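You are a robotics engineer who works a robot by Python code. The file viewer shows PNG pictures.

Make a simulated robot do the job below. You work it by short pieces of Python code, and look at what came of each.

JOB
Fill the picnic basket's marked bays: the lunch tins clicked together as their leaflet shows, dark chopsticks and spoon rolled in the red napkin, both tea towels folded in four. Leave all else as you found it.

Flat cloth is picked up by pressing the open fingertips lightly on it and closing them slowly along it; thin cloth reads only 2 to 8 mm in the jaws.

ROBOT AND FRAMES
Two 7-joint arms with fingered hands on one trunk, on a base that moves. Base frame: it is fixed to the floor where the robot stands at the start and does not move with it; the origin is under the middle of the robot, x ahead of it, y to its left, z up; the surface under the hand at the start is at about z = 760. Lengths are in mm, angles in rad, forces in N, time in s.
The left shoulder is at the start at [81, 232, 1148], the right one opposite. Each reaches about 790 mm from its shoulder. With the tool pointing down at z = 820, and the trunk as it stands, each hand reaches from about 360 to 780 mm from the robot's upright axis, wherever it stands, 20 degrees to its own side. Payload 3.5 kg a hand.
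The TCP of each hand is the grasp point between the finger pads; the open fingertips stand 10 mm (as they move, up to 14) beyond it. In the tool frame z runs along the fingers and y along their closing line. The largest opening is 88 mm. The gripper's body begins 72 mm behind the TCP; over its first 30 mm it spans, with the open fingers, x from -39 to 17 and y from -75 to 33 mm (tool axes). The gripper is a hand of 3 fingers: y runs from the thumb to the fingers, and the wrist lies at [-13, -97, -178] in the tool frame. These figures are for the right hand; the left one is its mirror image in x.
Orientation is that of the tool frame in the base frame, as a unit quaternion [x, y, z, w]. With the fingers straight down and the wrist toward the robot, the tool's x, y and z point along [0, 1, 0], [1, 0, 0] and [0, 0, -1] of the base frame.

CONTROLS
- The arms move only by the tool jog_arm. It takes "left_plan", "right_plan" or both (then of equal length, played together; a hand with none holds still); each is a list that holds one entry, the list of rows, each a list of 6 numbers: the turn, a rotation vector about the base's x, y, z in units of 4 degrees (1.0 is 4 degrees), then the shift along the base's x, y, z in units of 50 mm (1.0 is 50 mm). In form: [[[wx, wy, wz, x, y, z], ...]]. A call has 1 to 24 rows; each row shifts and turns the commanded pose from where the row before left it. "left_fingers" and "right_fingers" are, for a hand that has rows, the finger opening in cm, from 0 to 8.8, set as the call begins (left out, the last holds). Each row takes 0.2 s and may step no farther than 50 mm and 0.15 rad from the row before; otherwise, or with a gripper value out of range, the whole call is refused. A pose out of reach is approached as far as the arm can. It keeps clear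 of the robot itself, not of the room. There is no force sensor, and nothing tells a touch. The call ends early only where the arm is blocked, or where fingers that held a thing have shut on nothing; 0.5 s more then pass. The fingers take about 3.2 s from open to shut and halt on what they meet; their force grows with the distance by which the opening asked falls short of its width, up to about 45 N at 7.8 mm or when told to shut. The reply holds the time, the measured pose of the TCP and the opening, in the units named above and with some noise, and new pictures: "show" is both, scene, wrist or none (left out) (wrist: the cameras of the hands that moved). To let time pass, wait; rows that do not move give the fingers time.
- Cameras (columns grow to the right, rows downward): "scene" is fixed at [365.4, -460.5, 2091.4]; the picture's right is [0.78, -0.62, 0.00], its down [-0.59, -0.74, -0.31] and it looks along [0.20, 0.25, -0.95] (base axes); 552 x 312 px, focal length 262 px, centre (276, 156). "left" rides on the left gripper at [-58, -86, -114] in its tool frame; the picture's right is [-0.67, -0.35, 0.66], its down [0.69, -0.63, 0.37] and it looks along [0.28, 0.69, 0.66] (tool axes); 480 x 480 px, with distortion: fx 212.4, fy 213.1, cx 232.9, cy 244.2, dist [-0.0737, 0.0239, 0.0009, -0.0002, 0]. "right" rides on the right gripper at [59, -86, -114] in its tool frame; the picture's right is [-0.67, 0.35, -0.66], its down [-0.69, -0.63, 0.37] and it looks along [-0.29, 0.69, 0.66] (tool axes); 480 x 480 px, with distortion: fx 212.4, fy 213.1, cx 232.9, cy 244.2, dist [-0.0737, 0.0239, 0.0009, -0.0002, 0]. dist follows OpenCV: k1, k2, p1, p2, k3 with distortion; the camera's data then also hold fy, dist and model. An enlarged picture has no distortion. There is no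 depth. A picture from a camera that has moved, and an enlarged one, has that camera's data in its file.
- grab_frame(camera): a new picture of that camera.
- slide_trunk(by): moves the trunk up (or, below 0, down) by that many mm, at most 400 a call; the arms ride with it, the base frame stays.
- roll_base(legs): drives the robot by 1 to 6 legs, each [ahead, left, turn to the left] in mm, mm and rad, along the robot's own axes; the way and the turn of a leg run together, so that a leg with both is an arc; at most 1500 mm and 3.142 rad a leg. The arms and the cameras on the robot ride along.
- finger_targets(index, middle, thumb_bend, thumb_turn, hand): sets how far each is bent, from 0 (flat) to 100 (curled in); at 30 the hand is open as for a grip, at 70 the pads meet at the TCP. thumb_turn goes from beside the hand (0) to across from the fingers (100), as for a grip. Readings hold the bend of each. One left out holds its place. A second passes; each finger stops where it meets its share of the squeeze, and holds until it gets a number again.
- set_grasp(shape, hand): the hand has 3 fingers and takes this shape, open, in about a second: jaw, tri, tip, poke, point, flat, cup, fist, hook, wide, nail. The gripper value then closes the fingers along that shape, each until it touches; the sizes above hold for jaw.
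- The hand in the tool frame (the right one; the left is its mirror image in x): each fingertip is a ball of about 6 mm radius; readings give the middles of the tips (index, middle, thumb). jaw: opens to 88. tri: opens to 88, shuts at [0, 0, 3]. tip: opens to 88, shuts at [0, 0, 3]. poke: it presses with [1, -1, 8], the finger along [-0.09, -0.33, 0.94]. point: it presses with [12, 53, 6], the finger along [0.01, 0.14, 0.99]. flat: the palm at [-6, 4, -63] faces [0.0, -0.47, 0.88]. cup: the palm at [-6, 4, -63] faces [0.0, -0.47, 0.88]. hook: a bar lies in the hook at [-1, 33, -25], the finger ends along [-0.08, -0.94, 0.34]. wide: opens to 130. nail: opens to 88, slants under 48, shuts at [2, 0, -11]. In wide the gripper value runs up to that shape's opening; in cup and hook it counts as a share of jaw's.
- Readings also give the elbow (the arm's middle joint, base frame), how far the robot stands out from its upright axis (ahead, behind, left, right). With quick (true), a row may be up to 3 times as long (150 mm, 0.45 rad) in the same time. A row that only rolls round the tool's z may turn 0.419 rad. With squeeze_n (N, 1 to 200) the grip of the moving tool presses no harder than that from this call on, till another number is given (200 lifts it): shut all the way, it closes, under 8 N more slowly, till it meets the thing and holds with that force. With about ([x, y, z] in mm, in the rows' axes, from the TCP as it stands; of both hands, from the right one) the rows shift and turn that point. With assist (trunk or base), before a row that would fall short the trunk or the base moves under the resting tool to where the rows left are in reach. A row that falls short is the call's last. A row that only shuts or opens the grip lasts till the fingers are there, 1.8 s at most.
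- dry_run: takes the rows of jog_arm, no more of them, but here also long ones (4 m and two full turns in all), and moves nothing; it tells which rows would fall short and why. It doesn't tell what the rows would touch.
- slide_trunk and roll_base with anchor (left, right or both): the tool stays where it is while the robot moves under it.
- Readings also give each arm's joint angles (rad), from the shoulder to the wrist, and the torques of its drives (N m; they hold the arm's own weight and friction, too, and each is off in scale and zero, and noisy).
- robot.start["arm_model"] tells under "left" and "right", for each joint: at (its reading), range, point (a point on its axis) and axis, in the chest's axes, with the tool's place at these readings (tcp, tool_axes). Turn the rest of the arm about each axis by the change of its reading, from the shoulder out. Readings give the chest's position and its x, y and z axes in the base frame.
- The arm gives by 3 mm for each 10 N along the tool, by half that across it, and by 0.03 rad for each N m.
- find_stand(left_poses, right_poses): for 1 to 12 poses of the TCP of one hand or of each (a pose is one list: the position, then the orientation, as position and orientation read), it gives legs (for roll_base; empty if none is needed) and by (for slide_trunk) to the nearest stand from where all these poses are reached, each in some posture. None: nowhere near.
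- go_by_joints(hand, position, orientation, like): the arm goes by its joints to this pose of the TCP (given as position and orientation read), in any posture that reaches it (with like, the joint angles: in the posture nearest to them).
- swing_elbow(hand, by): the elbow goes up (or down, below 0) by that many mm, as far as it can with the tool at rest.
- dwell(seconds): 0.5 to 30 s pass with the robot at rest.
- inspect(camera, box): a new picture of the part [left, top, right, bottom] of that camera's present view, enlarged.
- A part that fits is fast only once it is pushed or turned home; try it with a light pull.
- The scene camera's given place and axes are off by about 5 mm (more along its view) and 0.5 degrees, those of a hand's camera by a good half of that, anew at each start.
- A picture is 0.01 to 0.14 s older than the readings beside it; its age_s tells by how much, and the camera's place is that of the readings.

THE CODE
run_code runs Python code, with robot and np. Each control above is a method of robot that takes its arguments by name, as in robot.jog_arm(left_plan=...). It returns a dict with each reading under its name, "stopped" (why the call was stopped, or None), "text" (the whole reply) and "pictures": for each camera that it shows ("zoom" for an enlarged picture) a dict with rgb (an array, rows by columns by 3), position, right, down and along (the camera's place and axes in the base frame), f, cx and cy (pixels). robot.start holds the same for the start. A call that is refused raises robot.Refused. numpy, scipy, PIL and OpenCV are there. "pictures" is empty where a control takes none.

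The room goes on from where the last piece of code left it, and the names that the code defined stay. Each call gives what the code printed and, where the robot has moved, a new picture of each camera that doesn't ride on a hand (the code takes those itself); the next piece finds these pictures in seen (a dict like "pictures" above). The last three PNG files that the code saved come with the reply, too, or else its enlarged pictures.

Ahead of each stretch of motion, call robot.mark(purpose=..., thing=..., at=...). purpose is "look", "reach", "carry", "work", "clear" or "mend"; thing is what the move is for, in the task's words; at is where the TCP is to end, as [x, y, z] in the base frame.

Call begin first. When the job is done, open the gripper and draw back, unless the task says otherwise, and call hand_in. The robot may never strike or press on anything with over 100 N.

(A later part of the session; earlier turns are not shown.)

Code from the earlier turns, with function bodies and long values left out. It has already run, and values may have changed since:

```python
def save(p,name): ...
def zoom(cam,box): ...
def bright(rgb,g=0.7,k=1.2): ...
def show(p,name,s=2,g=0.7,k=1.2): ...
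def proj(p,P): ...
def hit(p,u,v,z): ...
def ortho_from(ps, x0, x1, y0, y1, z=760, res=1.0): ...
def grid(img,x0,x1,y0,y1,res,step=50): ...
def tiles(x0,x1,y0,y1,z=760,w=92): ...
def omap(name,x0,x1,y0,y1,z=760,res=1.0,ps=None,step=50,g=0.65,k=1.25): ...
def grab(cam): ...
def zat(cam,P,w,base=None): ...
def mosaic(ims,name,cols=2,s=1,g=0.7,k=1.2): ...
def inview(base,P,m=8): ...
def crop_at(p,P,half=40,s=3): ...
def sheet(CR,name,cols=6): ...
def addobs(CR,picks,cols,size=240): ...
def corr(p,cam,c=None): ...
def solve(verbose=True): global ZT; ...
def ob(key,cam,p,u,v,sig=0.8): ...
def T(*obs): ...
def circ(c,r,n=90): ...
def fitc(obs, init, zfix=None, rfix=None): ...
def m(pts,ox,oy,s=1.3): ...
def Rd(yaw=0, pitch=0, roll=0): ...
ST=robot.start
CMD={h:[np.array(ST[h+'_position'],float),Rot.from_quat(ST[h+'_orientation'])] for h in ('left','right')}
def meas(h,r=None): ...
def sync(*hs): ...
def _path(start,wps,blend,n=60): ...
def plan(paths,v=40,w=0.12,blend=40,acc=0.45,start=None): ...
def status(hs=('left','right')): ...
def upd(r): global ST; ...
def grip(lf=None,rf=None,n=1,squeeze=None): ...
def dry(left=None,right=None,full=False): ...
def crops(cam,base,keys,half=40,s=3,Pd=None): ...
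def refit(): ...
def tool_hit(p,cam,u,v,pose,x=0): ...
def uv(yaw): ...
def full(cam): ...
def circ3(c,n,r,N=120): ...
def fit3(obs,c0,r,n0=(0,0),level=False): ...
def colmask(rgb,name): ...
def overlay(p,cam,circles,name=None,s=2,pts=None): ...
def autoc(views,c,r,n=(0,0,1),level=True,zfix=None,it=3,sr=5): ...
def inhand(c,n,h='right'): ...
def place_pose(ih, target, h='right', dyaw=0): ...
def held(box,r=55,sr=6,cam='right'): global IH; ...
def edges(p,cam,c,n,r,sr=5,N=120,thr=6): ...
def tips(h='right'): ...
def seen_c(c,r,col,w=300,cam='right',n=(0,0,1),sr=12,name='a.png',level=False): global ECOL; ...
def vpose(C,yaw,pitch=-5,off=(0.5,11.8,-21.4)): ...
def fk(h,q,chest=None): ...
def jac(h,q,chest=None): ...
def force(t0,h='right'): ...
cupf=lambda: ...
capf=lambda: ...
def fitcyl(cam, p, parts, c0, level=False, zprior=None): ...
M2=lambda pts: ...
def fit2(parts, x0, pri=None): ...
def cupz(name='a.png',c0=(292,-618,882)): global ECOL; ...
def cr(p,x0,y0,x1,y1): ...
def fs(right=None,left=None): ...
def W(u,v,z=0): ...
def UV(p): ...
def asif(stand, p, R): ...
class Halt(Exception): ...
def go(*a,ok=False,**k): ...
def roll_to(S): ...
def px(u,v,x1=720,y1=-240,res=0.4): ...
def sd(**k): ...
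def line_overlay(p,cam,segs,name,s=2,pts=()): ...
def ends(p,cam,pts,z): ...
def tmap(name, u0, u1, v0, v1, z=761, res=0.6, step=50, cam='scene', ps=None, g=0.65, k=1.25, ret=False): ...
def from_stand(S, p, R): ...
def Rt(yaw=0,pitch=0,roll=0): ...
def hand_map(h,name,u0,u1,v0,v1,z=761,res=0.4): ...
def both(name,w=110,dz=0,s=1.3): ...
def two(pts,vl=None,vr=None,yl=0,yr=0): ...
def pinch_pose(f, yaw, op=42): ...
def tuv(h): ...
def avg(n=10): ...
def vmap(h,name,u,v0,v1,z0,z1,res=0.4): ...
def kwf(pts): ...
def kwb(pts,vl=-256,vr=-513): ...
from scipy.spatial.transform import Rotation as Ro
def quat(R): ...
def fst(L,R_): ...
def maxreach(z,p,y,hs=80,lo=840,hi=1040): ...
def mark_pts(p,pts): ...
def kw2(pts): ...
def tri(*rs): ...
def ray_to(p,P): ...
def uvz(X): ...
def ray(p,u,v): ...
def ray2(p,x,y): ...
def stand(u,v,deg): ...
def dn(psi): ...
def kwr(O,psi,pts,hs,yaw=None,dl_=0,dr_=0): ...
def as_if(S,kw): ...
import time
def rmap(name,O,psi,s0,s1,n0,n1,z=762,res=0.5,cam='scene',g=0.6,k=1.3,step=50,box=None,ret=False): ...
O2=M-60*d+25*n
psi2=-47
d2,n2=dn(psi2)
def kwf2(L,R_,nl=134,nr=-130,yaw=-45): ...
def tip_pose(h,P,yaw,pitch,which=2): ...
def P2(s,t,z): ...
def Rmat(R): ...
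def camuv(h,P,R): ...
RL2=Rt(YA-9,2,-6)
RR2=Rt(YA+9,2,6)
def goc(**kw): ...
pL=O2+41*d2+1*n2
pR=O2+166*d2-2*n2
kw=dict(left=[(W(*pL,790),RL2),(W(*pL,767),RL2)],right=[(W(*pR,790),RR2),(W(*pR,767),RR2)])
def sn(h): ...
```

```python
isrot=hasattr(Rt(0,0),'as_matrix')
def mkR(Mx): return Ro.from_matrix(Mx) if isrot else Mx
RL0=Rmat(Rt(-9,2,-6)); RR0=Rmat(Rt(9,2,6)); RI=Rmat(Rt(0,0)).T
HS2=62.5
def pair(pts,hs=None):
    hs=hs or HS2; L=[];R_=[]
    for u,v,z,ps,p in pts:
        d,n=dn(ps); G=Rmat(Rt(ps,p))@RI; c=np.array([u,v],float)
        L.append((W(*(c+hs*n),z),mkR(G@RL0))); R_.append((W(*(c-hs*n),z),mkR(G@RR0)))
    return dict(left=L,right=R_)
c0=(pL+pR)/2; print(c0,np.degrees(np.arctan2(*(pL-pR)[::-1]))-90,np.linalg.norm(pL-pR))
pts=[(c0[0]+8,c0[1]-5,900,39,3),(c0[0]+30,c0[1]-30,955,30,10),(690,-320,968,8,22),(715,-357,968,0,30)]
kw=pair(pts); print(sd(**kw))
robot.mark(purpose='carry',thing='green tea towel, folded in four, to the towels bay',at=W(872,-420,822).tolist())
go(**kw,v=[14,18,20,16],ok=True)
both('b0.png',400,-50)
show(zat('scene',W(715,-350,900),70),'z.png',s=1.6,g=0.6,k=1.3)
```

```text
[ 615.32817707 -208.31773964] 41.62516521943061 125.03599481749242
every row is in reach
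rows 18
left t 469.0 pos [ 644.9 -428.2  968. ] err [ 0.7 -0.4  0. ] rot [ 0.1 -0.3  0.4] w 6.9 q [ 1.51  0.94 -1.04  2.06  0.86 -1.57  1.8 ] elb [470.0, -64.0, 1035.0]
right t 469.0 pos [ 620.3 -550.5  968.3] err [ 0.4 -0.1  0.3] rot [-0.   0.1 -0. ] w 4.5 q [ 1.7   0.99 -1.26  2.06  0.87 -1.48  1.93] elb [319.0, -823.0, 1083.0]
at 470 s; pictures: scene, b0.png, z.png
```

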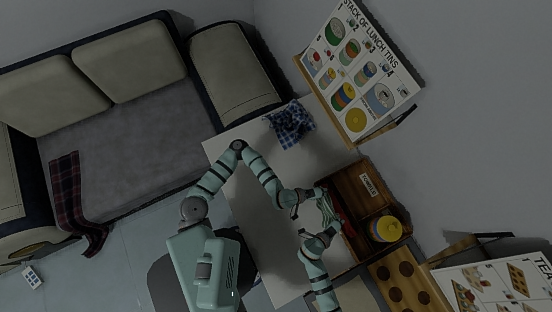

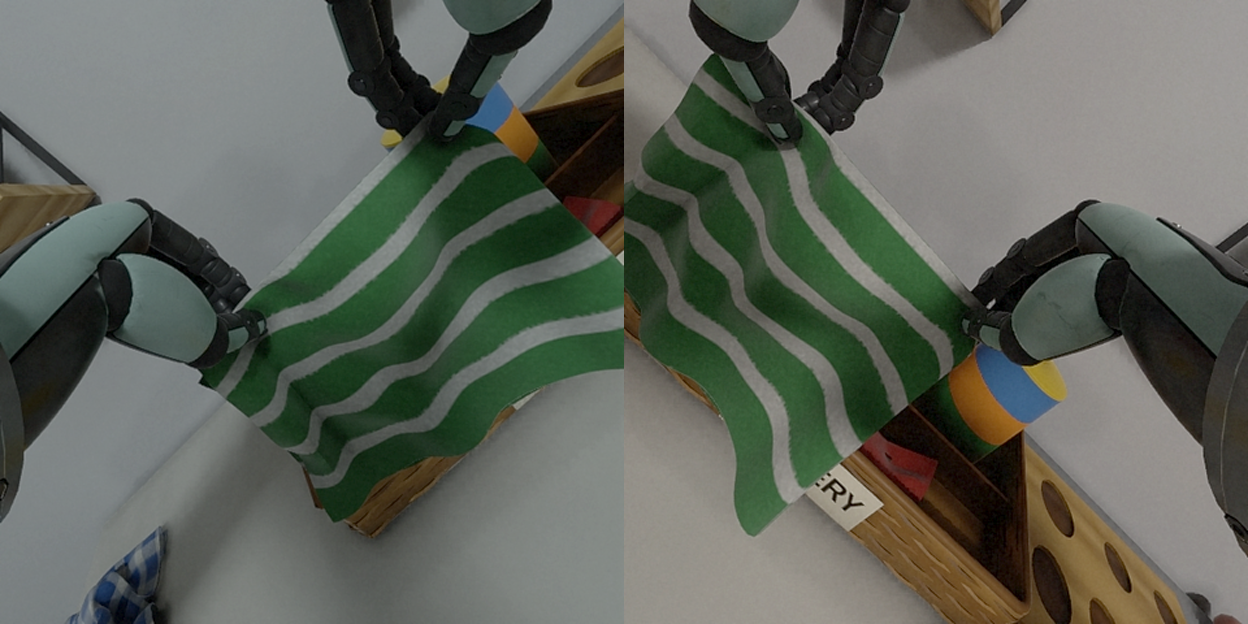

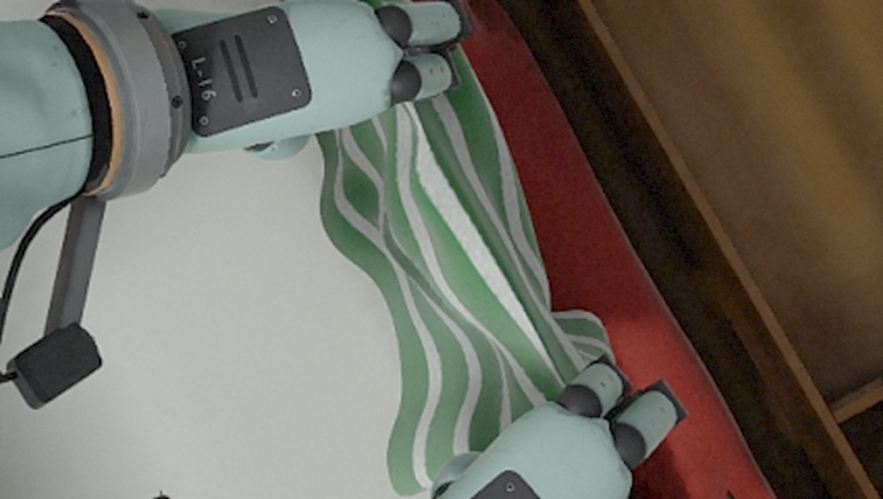

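```python
r=robot.slide_trunk(by=-130,anchor='both'); upd(r); sync(); status()
print(ST['trunk travel left (down, up)'],ST['chest position'])
c=(np.array(UV(CMD['left'][0]))+np.array(UV(CMD['right'][0])))/2; print(c,np.linalg.norm(CMD['left'][0]-CMD['right'][0]))
VC=-357
for u in (930,940,950):
    print(u,sd(**pair([(805,VC,955,0,55),(u,VC,955,0,55),(u,VC,866,0,55),(u-5,VC,848,0,48),(905,VC,834,0,38),(882,VC,824,0,26),(872,VC,822,0,16)]))[:400])
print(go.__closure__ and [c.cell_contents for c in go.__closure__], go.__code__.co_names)
```

```text
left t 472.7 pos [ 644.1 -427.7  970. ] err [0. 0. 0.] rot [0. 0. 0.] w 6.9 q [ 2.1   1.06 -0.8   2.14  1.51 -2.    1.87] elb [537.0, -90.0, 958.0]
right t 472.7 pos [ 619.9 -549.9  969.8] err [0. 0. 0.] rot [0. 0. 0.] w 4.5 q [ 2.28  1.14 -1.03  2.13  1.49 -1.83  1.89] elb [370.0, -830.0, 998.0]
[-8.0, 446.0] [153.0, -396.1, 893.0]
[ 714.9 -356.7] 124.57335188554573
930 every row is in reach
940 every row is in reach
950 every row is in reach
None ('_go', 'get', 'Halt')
at 473 s; pictures: scene
```

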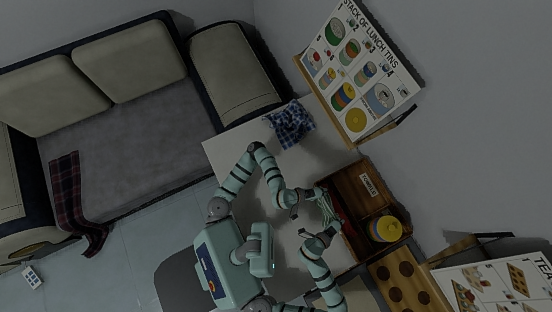

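```python
print(ST['chest axes'],ST['stopped'])
for z,p in [(955,55),(890,55),(866,55),(890,40),(850,40),(830,30),(815,15),(780,5)]:
    lo,hi=850,1100
    for _ in range(6):
        m=(lo+hi)/2
        if 'every row' in sd(**pair([(800,VC,955,0,40),(m,VC,z,0,p)])): lo=m
        else: hi=m
    print(z,p,round(lo))
p=zoom('scene',[140,170,330,312]); show(p,'z.png',s=2,g=0.55,k=1.4)
```

```text
[[0.8478, -0.1701, -0.5024], [0.1967, 0.9805, 0.0], [0.4926, -0.0988, 0.8647]] None
955 55 1053
890 55 1057
866 55 1061
890 40 1045
850 40 1045
830 30 1030
815 15 998
780 5 971
at 474 s; pictures: scene, z.png
```

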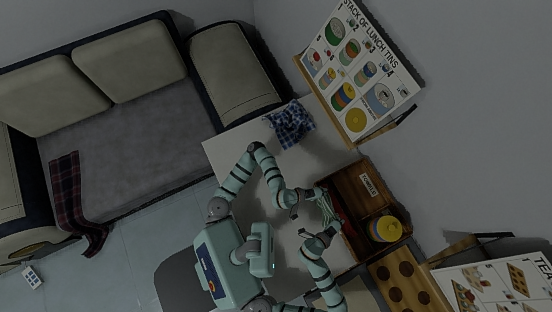

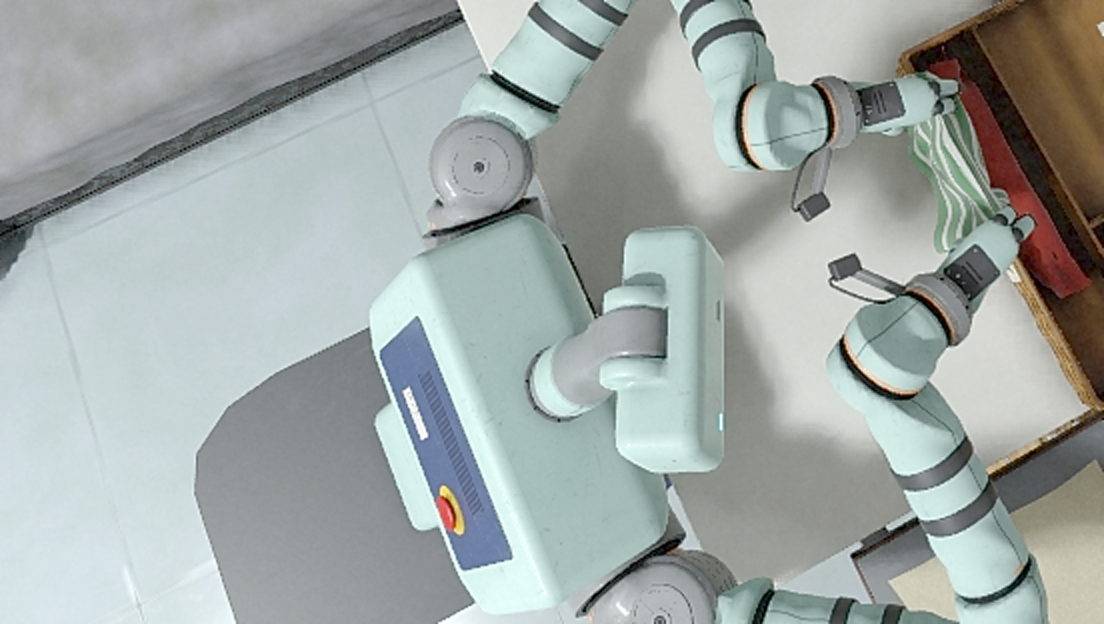

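```python
VC=-353
pts=[(790,VC,968,0,34),(960,VC,958,0,38),(1003,VC,945,0,38),(1004,VC,915,0,36),(998,VC,892,0,34),(962,VC,857,0,28)]
kw=pair(pts); print(sd(**pair(pts+[(920,VC,828,0,22),(890,VC,816,0,20)])))
go(**kw,v=[22,24,14,10,10,10],ok=True)
both('b0.png',400,-50)
tmap('m0.png',730,1070,-560,-190,775,0.5,50,g=0.55,k=1.3)
```

```text
every row is in reach
rows 25
left t 479.7 pos [ 887.7 -472.2  855.1] err [ 0.4 -0.4 -1.9] rot [-0.   0.2  0.1] w 6.7 q [ 1.93  0.72 -0.87  1.16  0.94 -1.11  1.06] elb [558.0, -177.0, 882.0]
right t 479.7 pos [ 864.  -594.7  854.7] err [ 1.  -0.3 -2.3] rot [ 0.2 -0.   0. ] w 4.5 q [ 2.04  0.74 -1.1   1.13  1.   -1.02  1.16] elb [443.0, -752.0, 910.0]
at 480 s; pictures: scene, b0.png, m0.png
```

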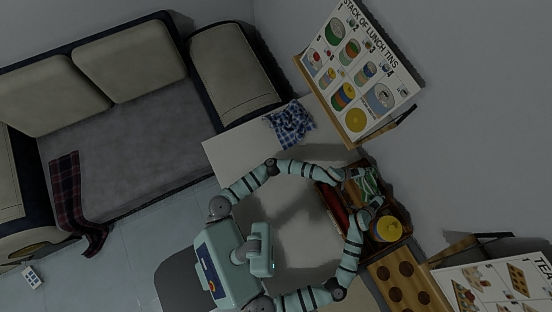

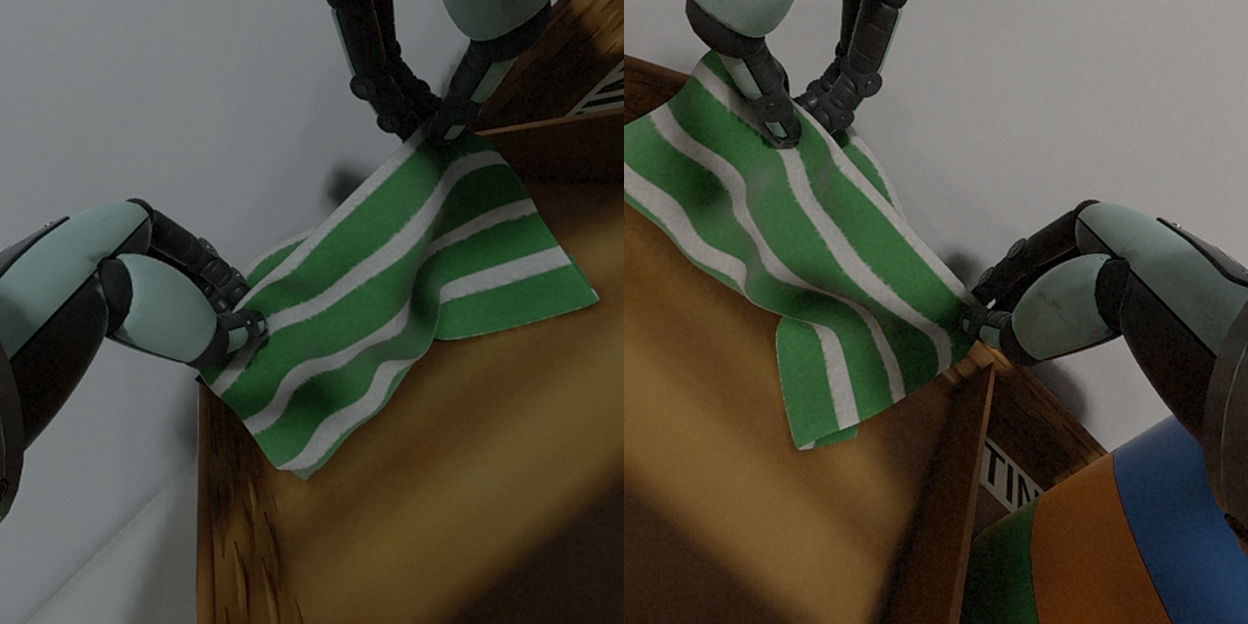

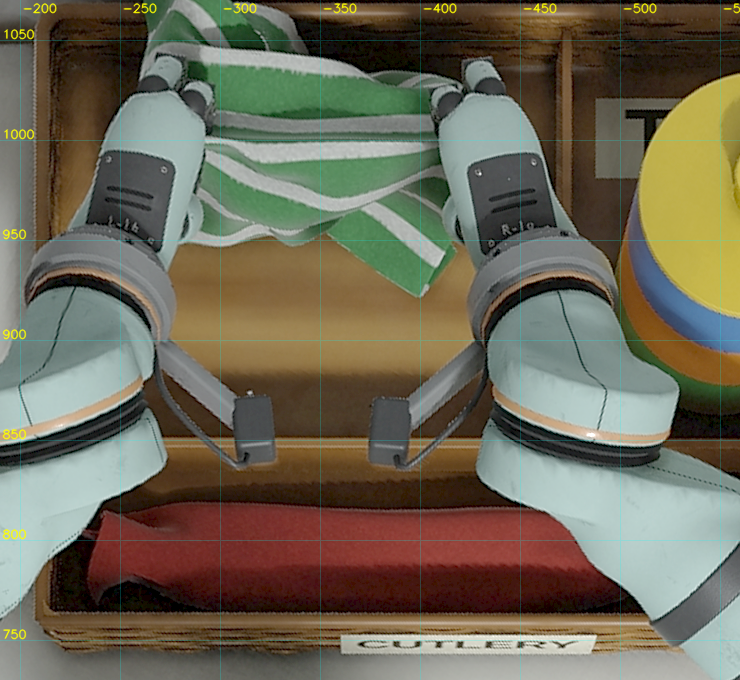

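```python
kw=pair([(915,VC,866,0,28),(865,VC,864,0,28)]); print(sd(**kw))
go(**kw,v=11,ok=True)
both('b0.png',400,-50)
tmap('m0.png',730,1070,-560,-190,775,0.5,50,g=0.55,k=1.3)
```

```text
every row is in reach
rows 10
left t 482.3 pos [ 792.5 -453.6  862.4] err [ 0.4 -0.6 -1.6] rot [-0.2  0.2  0.1] w 6.7 q [ 1.82  0.89 -0.83  1.69  1.   -1.46  1.4 ] elb [551.0, -118.0, 871.0]
right t 482.3 pos [ 768.7 -575.8  862. ] err [ 0.9 -0.2 -2. ] rot [0.3 0.  0. ] w 4.5 q [ 1.98  0.94 -1.07  1.67  1.02 -1.35  1.52] elb [413.0, -806.0, 912.0]
at 482 s; pictures: scene, b0.png, m0.png
```

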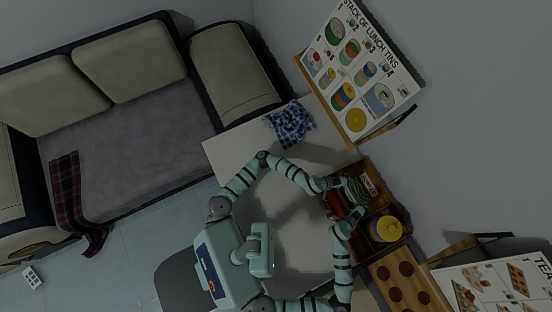

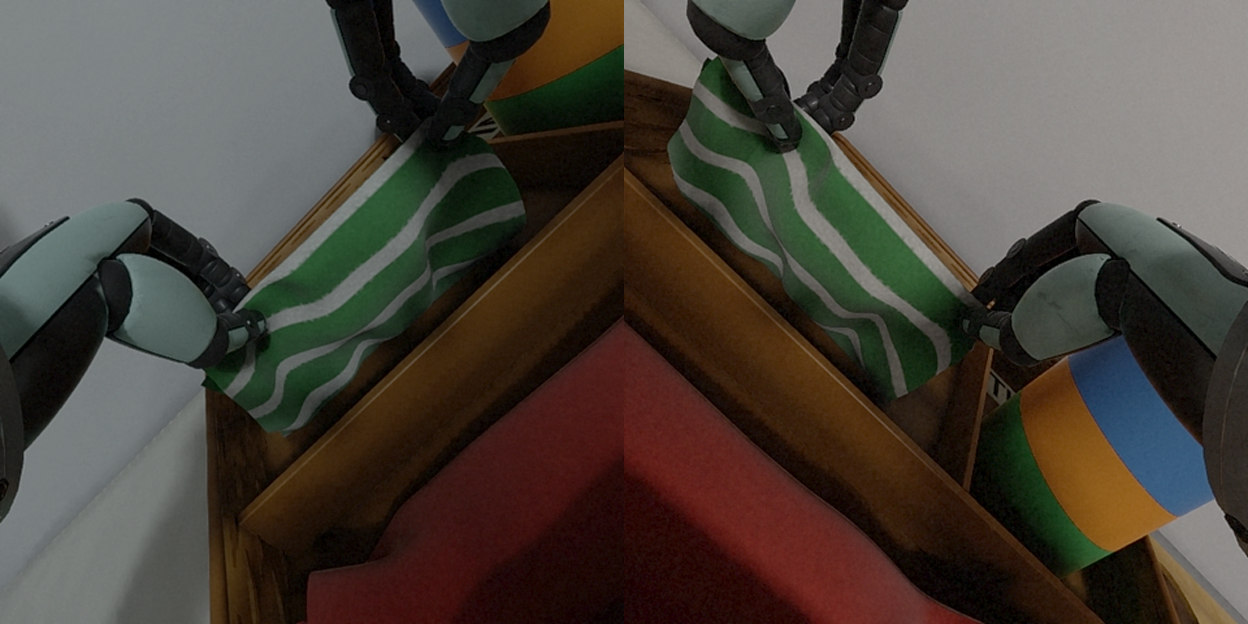

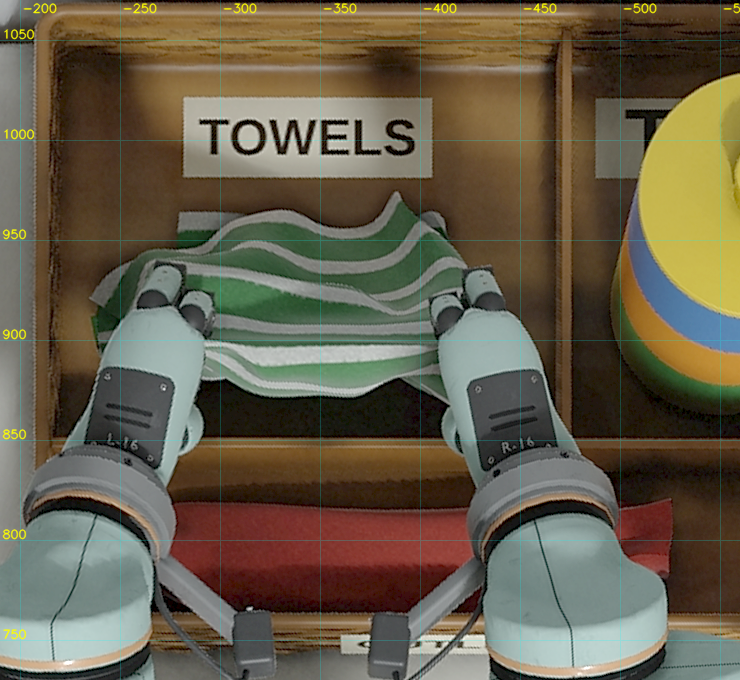

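```python
kw=pair([(868,VC,842,0,27),(880,VC,820,0,22)]); print(sd(**kw))
go(**kw,v=7,ok=True)
both('b0.png',400,-30)
tmap('m0.png',730,1070,-560,-190,775,0.5,50,g=0.55,k=1.3)
```

```text
every row is in reach
rows 7
left t 484.2 pos [ 807.2 -456.8  818.1] err [ 0.4 -0.9 -1.9] rot [0.1 0.1 0.1] w 6.7 q [ 1.79  0.84 -0.85  1.58  1.03 -1.4   1.34] elb [552.0, -128.0, 858.0]
right t 484.2 pos [ 783.4 -578.7  818. ] err [ 0.9 -0.2 -2. ] rot [0.2 0.2 0.2] w 4.5 q [ 1.94  0.89 -1.09  1.56  1.07 -1.28  1.44] elb [420.0, -797.0, 897.0]
at 484 s; pictures: scene, b0.png, m0.png
```

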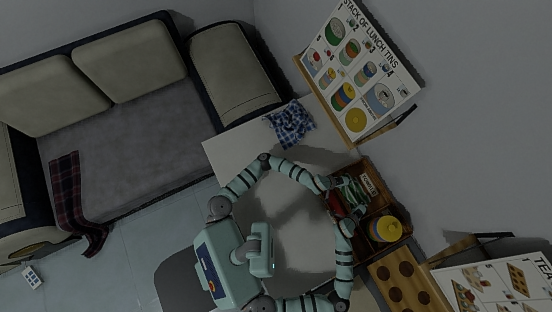

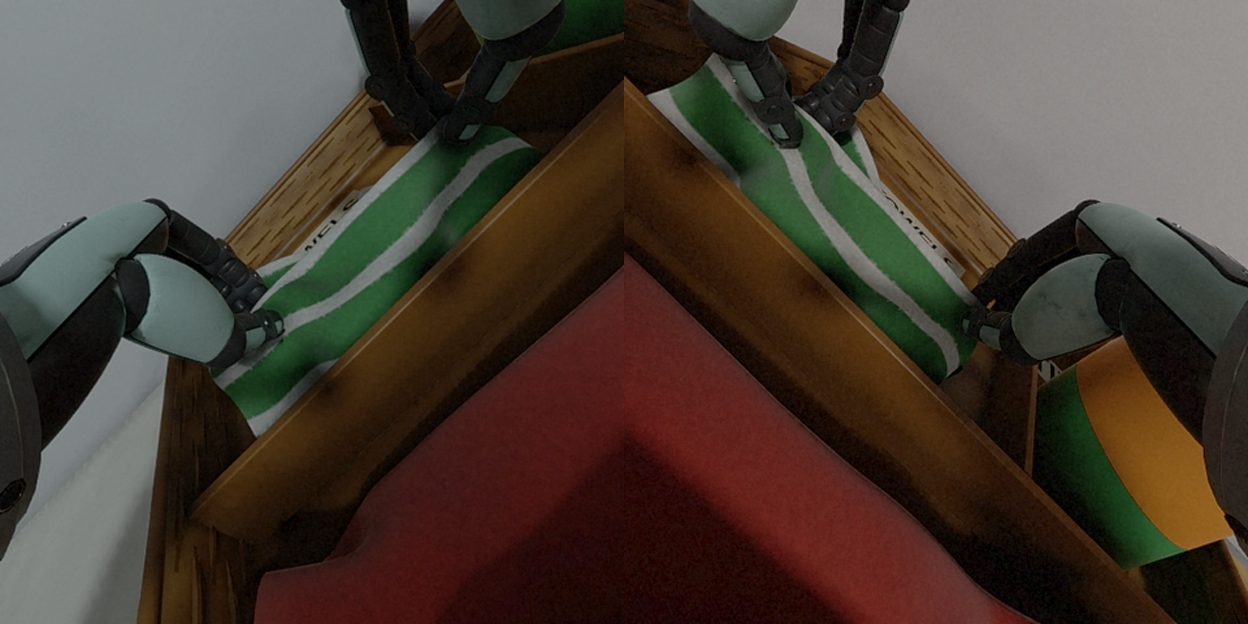

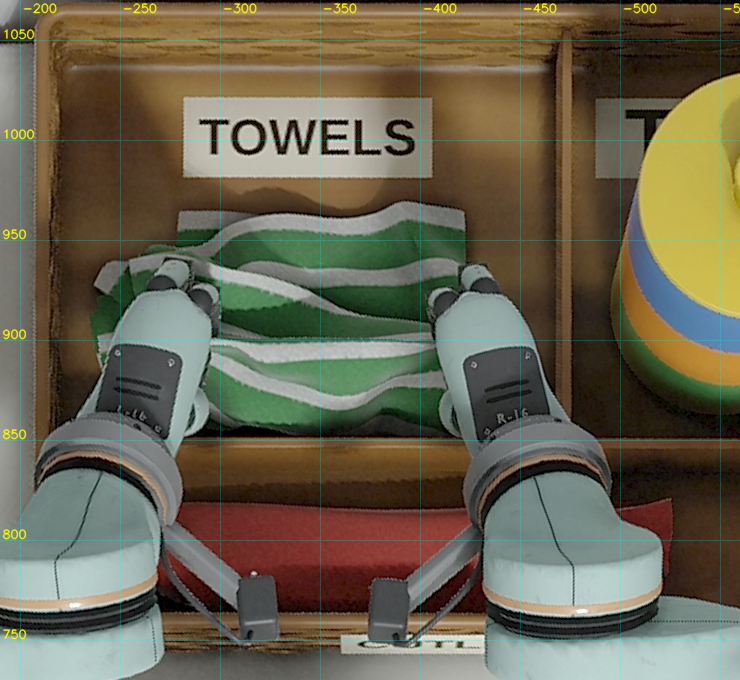

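```python
robot.mark(purpose='mend',thing='green tea towel: lay it again, further back in the bay',at=W(1030,-408,876).tolist())
RR0=Rmat(Rt(4,2,4)); VC=-346
pts=[(876,-351,880,0,28),(900,-348,950,0,42),(985,VC,955,0,55),(1028,VC,935,0,56),(1030,VC,895,0,56)]
rest=[(1026,VC,876,0,55),(990,VC,873,0,52),(955,VC,853,0,42),(922,VC,831,0,30),(900,VC,816,0,22)]
print(sd(**pair(pts+rest)))
go(**pair(pts),v=[14,16,16,12,9],ok=True)
time.sleep(1.0)
both('b0.png',400,-60)
tmap('m0.png',730,1120,-560,-190,790,0.5,50,g=0.55,k=1.3)
```

```text
every row is in reach
rows 23
left t 489.9 pos [ 955.7 -479.   892.5] err [ 0.4 -0.8 -2.5] rot [-0.2  0.4 -0. ] w 6.7 q [ 1.89  0.6  -0.84  0.91  0.08 -0.55  1.26] elb [556.0, -205.0, 859.0]
right t 489.9 pos [ 931.7 -601.1  892.8] err [ 0.7 -0.3 -2.2] rot [ 0.1  0.4 -0.1] w 4.1 q [ 2.02  0.56 -1.13  0.84  0.06 -0.7   1.66] elb [460.0, -704.0, 887.0]
at 490 s; pictures: scene, b0.png, m0.png
```

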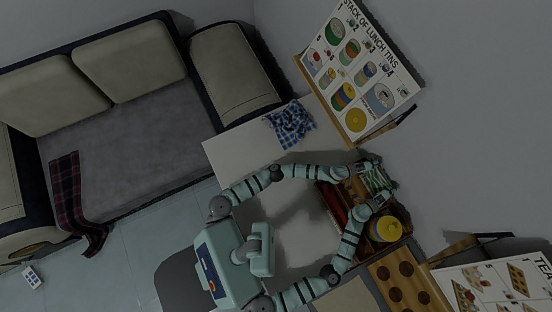

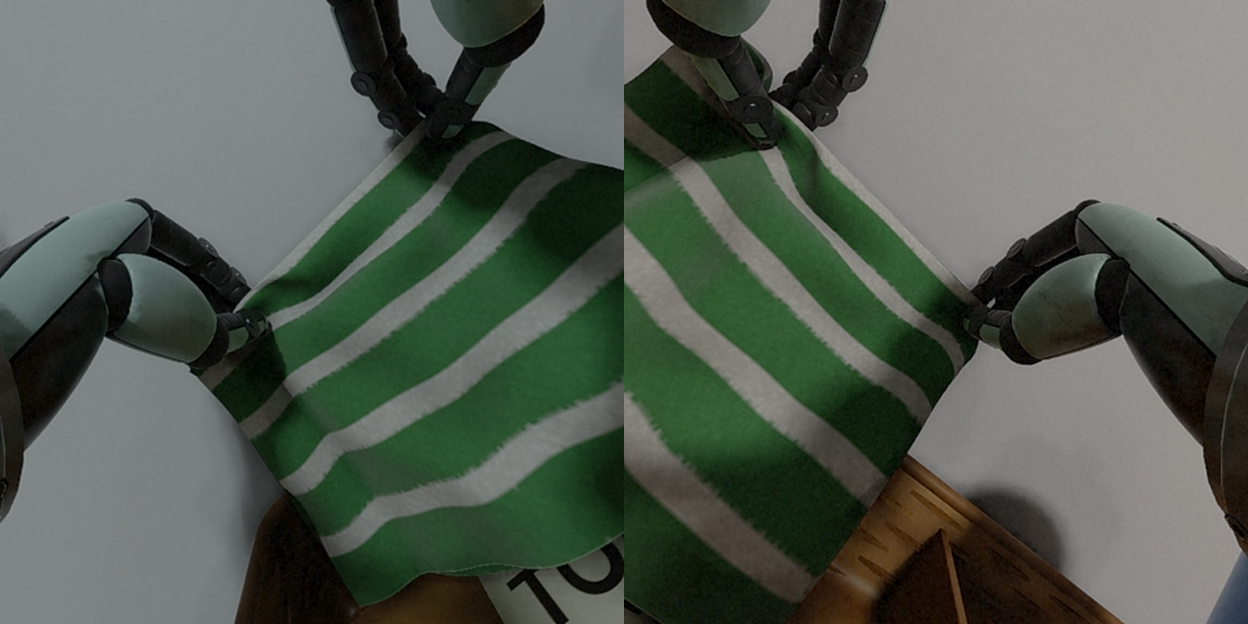

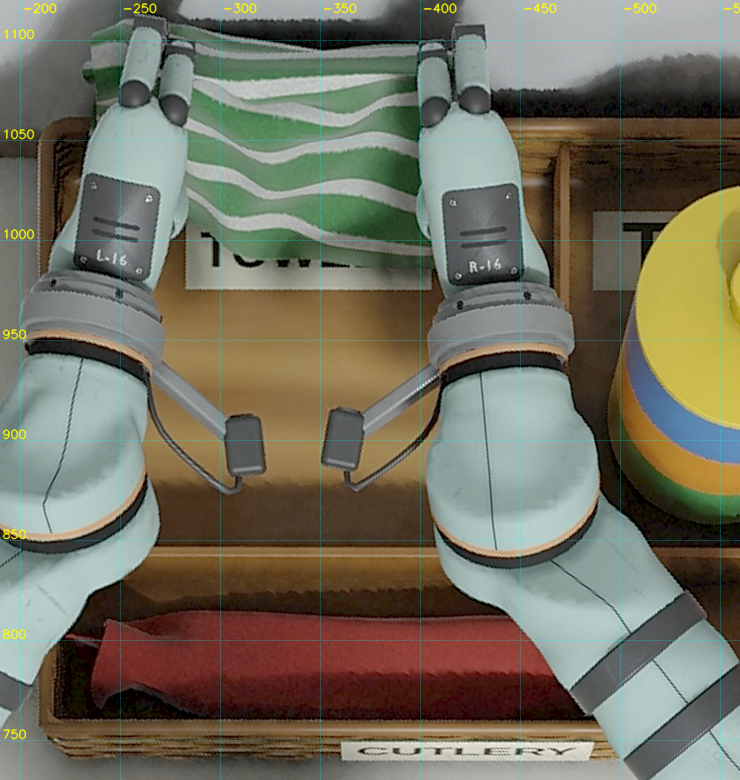

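```python
pts=[(1029,VC,873,0,56),(972,VC,869,0,50),(940,VC,858,0,42)]
print(sd(**pair(pts+[(910,VC,838,0,32),(888,VC,820,0,24)])))
go(**pair(pts),v=[7,9,9],ok=True)
both('b0.png',400,-50)
tmap('m0.png',730,1090,-560,-190,775,0.5,50,g=0.55,k=1.3)
```

```text
every row is in reach
rows 14
left t 493.3 pos [ 867.3 -461.1  855.8] err [ 0.3 -0.4 -2.2] rot [-0.2  0.1  0.1] w 6.7 q [ 1.74  0.79 -0.8   1.46  0.55 -1.06  1.26] elb [551.0, -139.0, 839.0]
right t 493.3 pos [ 842.8 -583.8  856.1] err [ 0.  -0.5 -1.9] rot [-0.2  0.1 -0. ] w 4.1 q [ 1.92  0.78 -1.08  1.42  0.54 -1.16  1.59] elb [435.0, -770.0, 879.0]
at 493 s; pictures: scene, b0.png, m0.png
```

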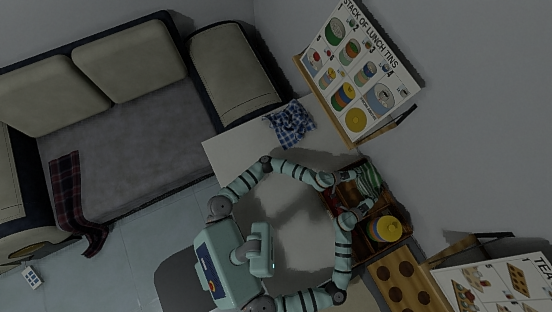

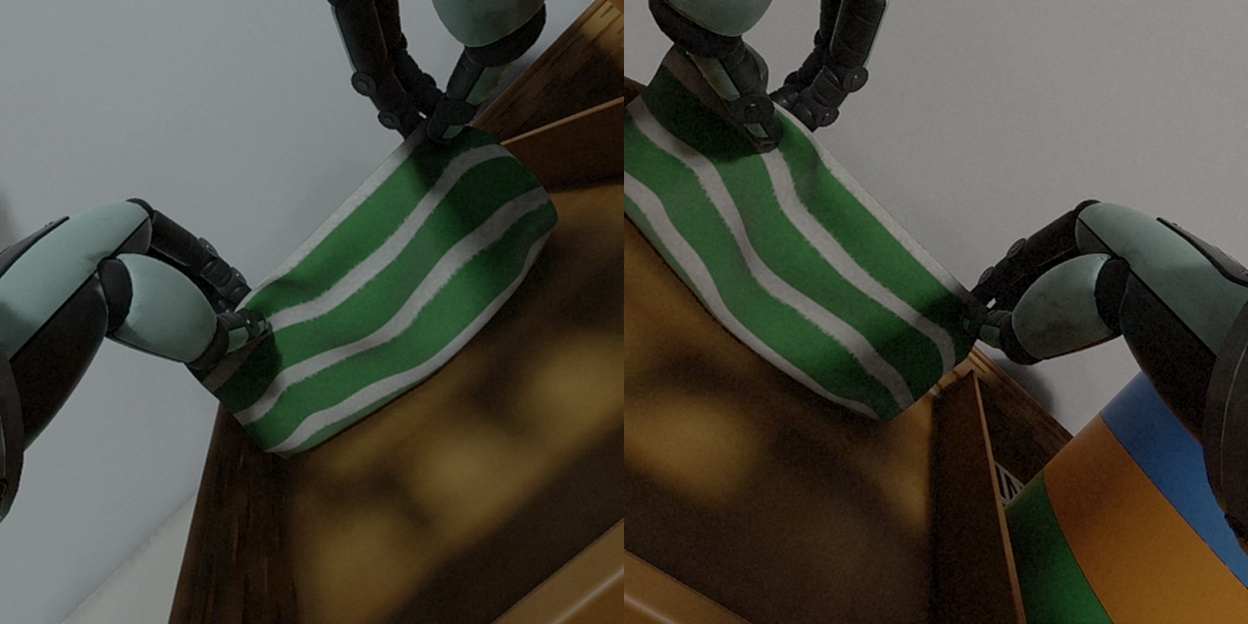

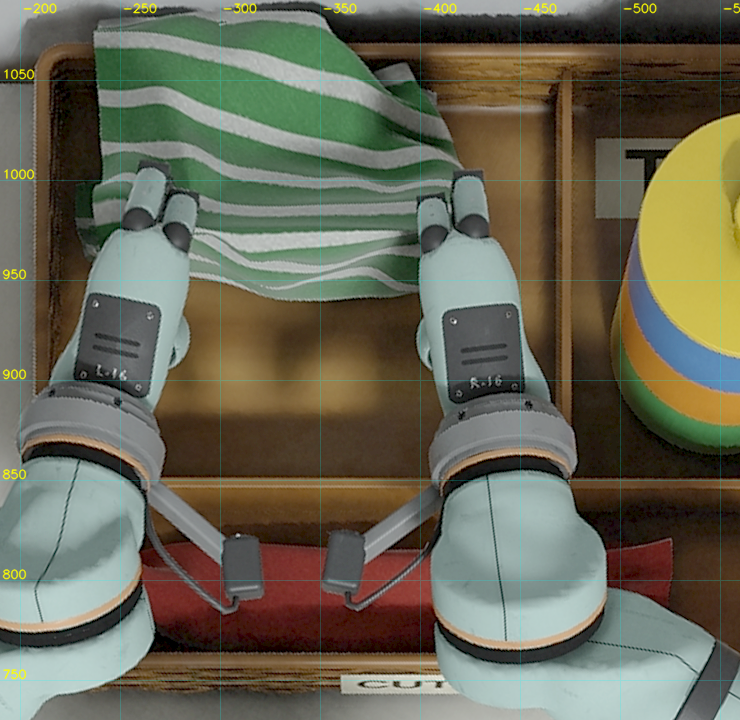

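```python
pts=[(900,VC,842,0,33),(868,VC,824,0,24)]
go(**pair(pts),v=[9,7],ok=True)
both('b0.png',400,-30)
tmap('m0.png',730,1090,-560,-190,775,0.5,50,g=0.55,k=1.3)
```

```text
rows 11
left t 496.0 pos [ 795.8 -447.1  822. ] err [-0.6 -0.4 -2. ] rot [0.  0.1 0.2] w 6.7 q [ 1.74  0.86 -0.79  1.67  1.   -1.45  1.36] elb [549.0, -117.0, 846.0]
right t 496.0 pos [ 772.3 -570.   821.9] err [ 0.2 -0.7 -2.1] rot [0.2 0.  0.1] w 4.1 q [ 1.93  0.86 -1.07  1.63  1.01 -1.47  1.63] elb [424.0, -790.0, 890.0]
at 496 s; pictures: scene, b0.png, m0.png
```

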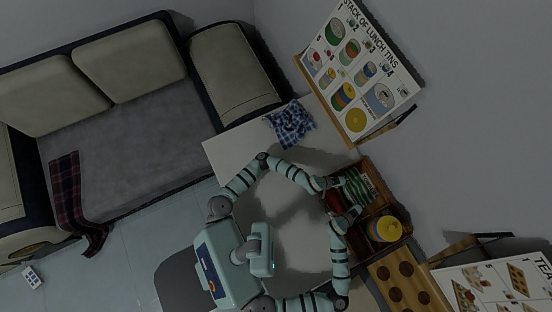

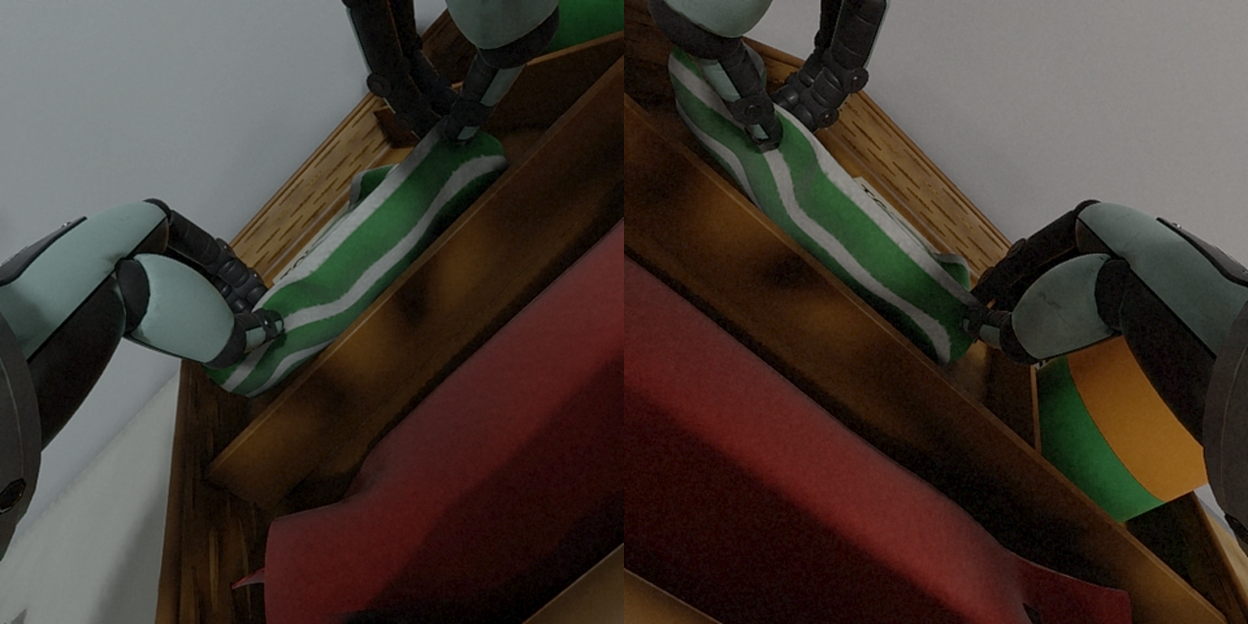

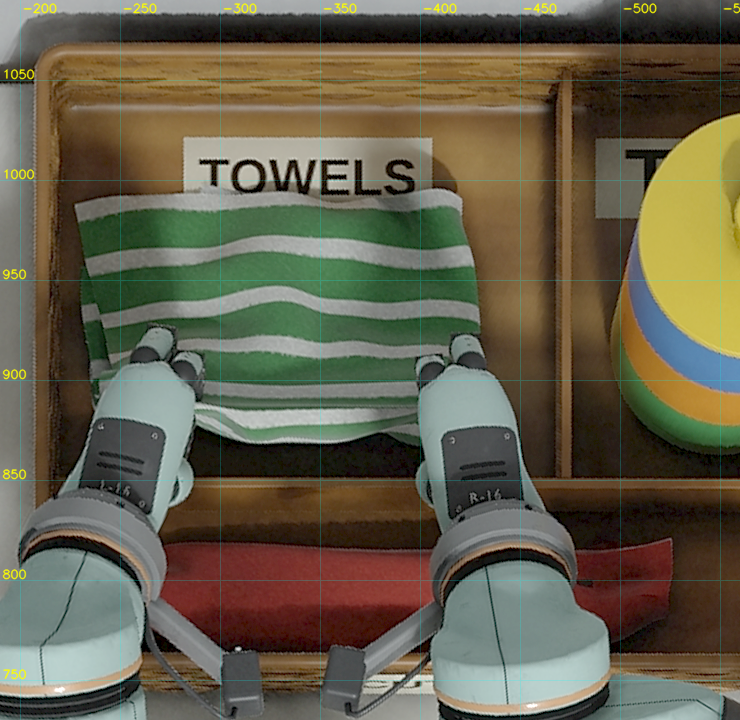

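```python
go(**pair([(856,VC,825,0,24)]),v=5,ok=True,quiet=True)
robot.mark(purpose='clear',thing='green tea towel in the towels bay',at=W(880,-408,870).tolist())
goc(**pair([(858,VC,828,0,22)]),lf=36,rf=36,v=0.5,squeeze=20)
goc(**pair([(856,VC,850,0,16),(880,VC,875,0,4)]),v=[8,12])
both('b0.png',400,-30)
tmap('m0.png',730,1090,-560,-190,775,0.5,50,g=0.55,k=1.3)
```

```text
rows 8
left t 499.9 pos [ 788.  -445.6  825.9] err [ 1.4 -0.8 -2.1] rot [-0.1  0.2  0.2] w 36.3 q [ 1.75  0.87 -0.78  1.68  1.06 -1.5   1.38] elb [549.0, -117.0, 850.0]
right t 499.9 pos [ 763.4 -567.8  825.8] err [ 1.1 -0.4 -2.2] rot [ 0.2 -0.3  0.1] w 36.3 q [ 1.94  0.87 -1.05  1.66  1.07 -1.51  1.64] elb [424.0, -791.0, 894.0]
rows 7
left t 501.8 pos [ 809.3 -449.7  873. ] err [ 1.1 -0.7 -2. ] rot [0.2 0.2 0. ] w 36.3 q [ 2.01  0.74 -0.76  1.21  1.5  -1.72  1.18] elb [558.0, -175.0, 910.0]
right t 501.8 pos [ 785.5 -571.9  873.3] err [ 1.6 -0.3 -1.7] rot [0.1 0.  0.2] w 36.0 q [ 2.14  0.72 -0.99  1.16  1.53 -1.65  1.32] elb [445.0, -738.0, 941.0]
at 502 s; pictures: scene, b0.png, m0.png
```

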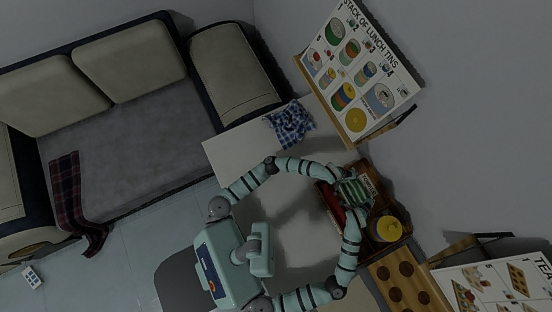

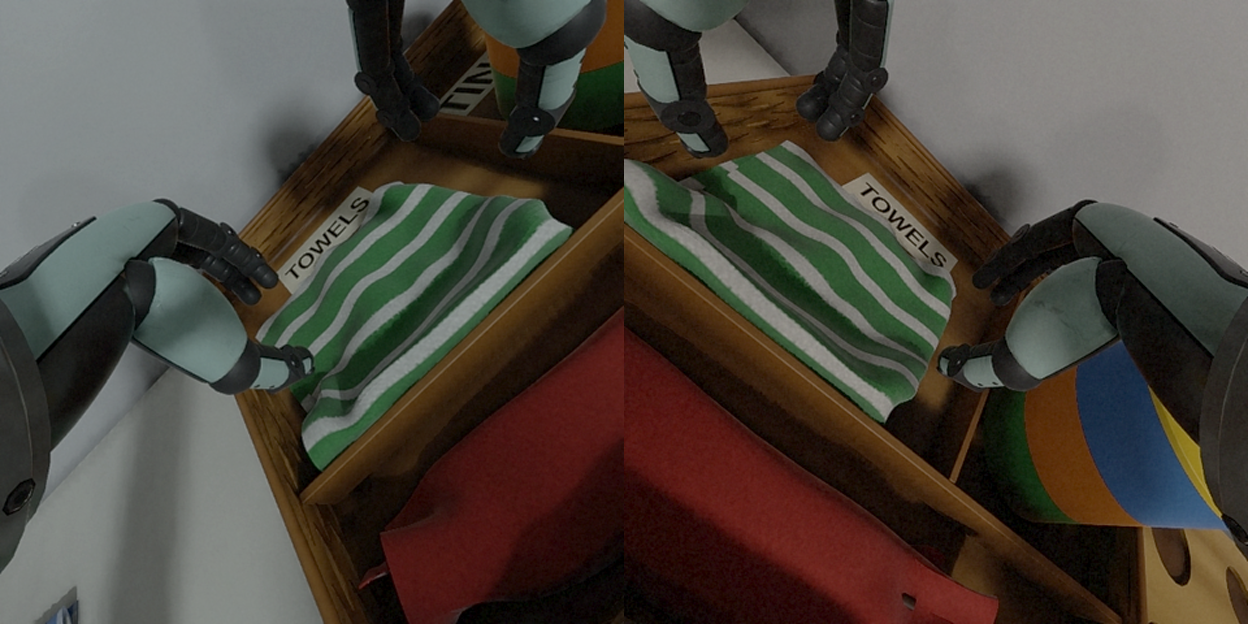

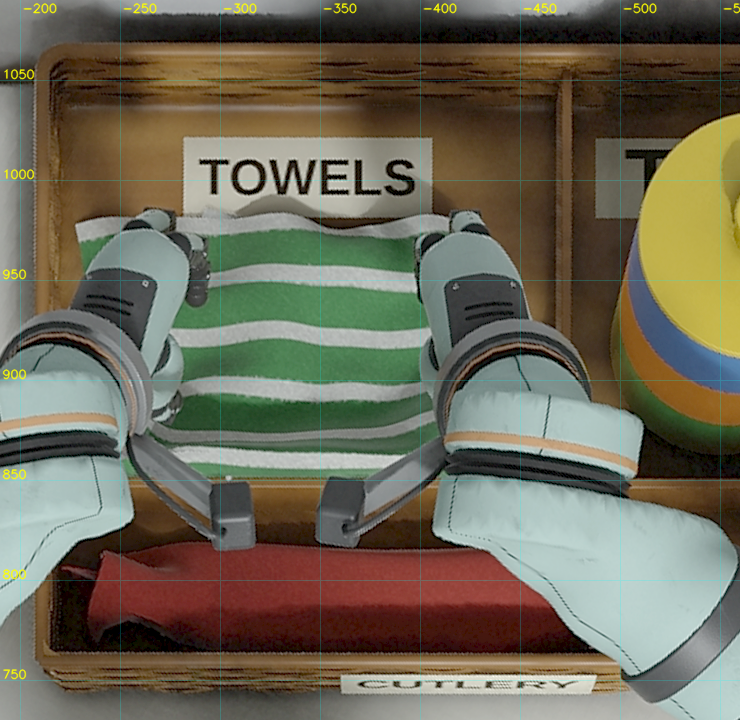

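```python
robot.mark(purpose='work',thing='green tea towel: slide it flat into the bay',at=W(952,-402,779).tolist())
RLs,RRs=RL0,RR0
RL0=Rmat(Rt(-8,0,-3)); RR0=Rmat(Rt(6,0,3)); VP=-336
print(sd(**pair([(914,VP,830,0,2),(916,VP,779,0,1),(954,VP,779,0,1)],hs=66)))
goc(**pair([(914,VP,825,0,2),(916,VP,795,0,1),(916,VP,779,0,1)],hs=66),v=[14,10,4])
print(tuv('left'),tuv('right'))
```

```text
right hand would fall short: row 3 (row 3: the arm is stretched; short by 6.0 mm and 0.0 rad; no clear posture reaches the last pose from here; it does with the base 100.0 mm ahead and 0.0 to the left; it does with the tool turned by [0.332, -0.401, -0.017] rad about the base axes)
rows 13
left t 504.7 pos [ 847.  -443.8  777.9] err [ 0.9 -1.  -1.1] rot [ 0.2 -0.3  0.1] w 36.4 q [ 1.92  0.64 -0.79  0.99  1.37 -1.55  1.  ] elb [558.0, -197.0, 875.0]
right t 504.7 pos [ 821.3 -572.7  778.1] err [ 0.8 -0.4 -0.9] rot [ 0.3 -0.3 -0. ] w 36.0 q [ 2.04  0.57 -1.    0.89  1.44 -1.46  1.09] elb [459.0, -705.0, 898.0]
[(940.6, -280.7, 775.0), (941.9, -265.7, 775.5), (892.1, -267.1, 776.2)] [(940.4, -395.5, 775.6), (942.2, -409.9, 775.1), (892.5, -403.8, 774.1)]
at 505 s; pictures: scene
```

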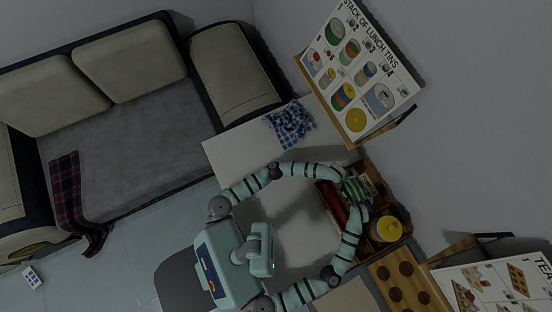

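```python
kw=pair([(916,VP,777,0,1),(948,VP,777,0,3)],hs=66); print(sd(**kw))
goc(**kw,v=[2,4])
print(tuv('left'),tuv('right'))
both('b0.png',400,-10)
tmap('m0.png',730,1090,-560,-190,775,0.5,50,g=0.55,k=1.3)
```

```text
every row is in reach
rows 10
left t 507.3 pos [ 877.8 -450.2  778. ] err [ 0.3 -1.2  1. ] rot [ 0.2  0.5 -0.1] w 35.4 q [ 2.    0.54 -0.79  0.69  1.32 -1.4   0.8 ] elb [554.0, -234.0, 889.0]
right t 507.3 pos [ 852.4 -578.3  778. ] err [0.5 0.2 1. ] rot [0.4 0.3 0.1] w 36.5 q [ 2.1   0.42 -0.98  0.53  1.4  -1.3   0.85] elb [466.0, -658.0, 909.0]
[(972.1, -281.1, 775.6), (973.5, -266.1, 776.1), (924.2, -268.3, 774.1)] [(972.1, -394.9, 776.0), (974.5, -408.4, 774.6), (924.0, -403.7, 774.5)]
at 507 s; pictures: scene, b0.png, m0.png
```

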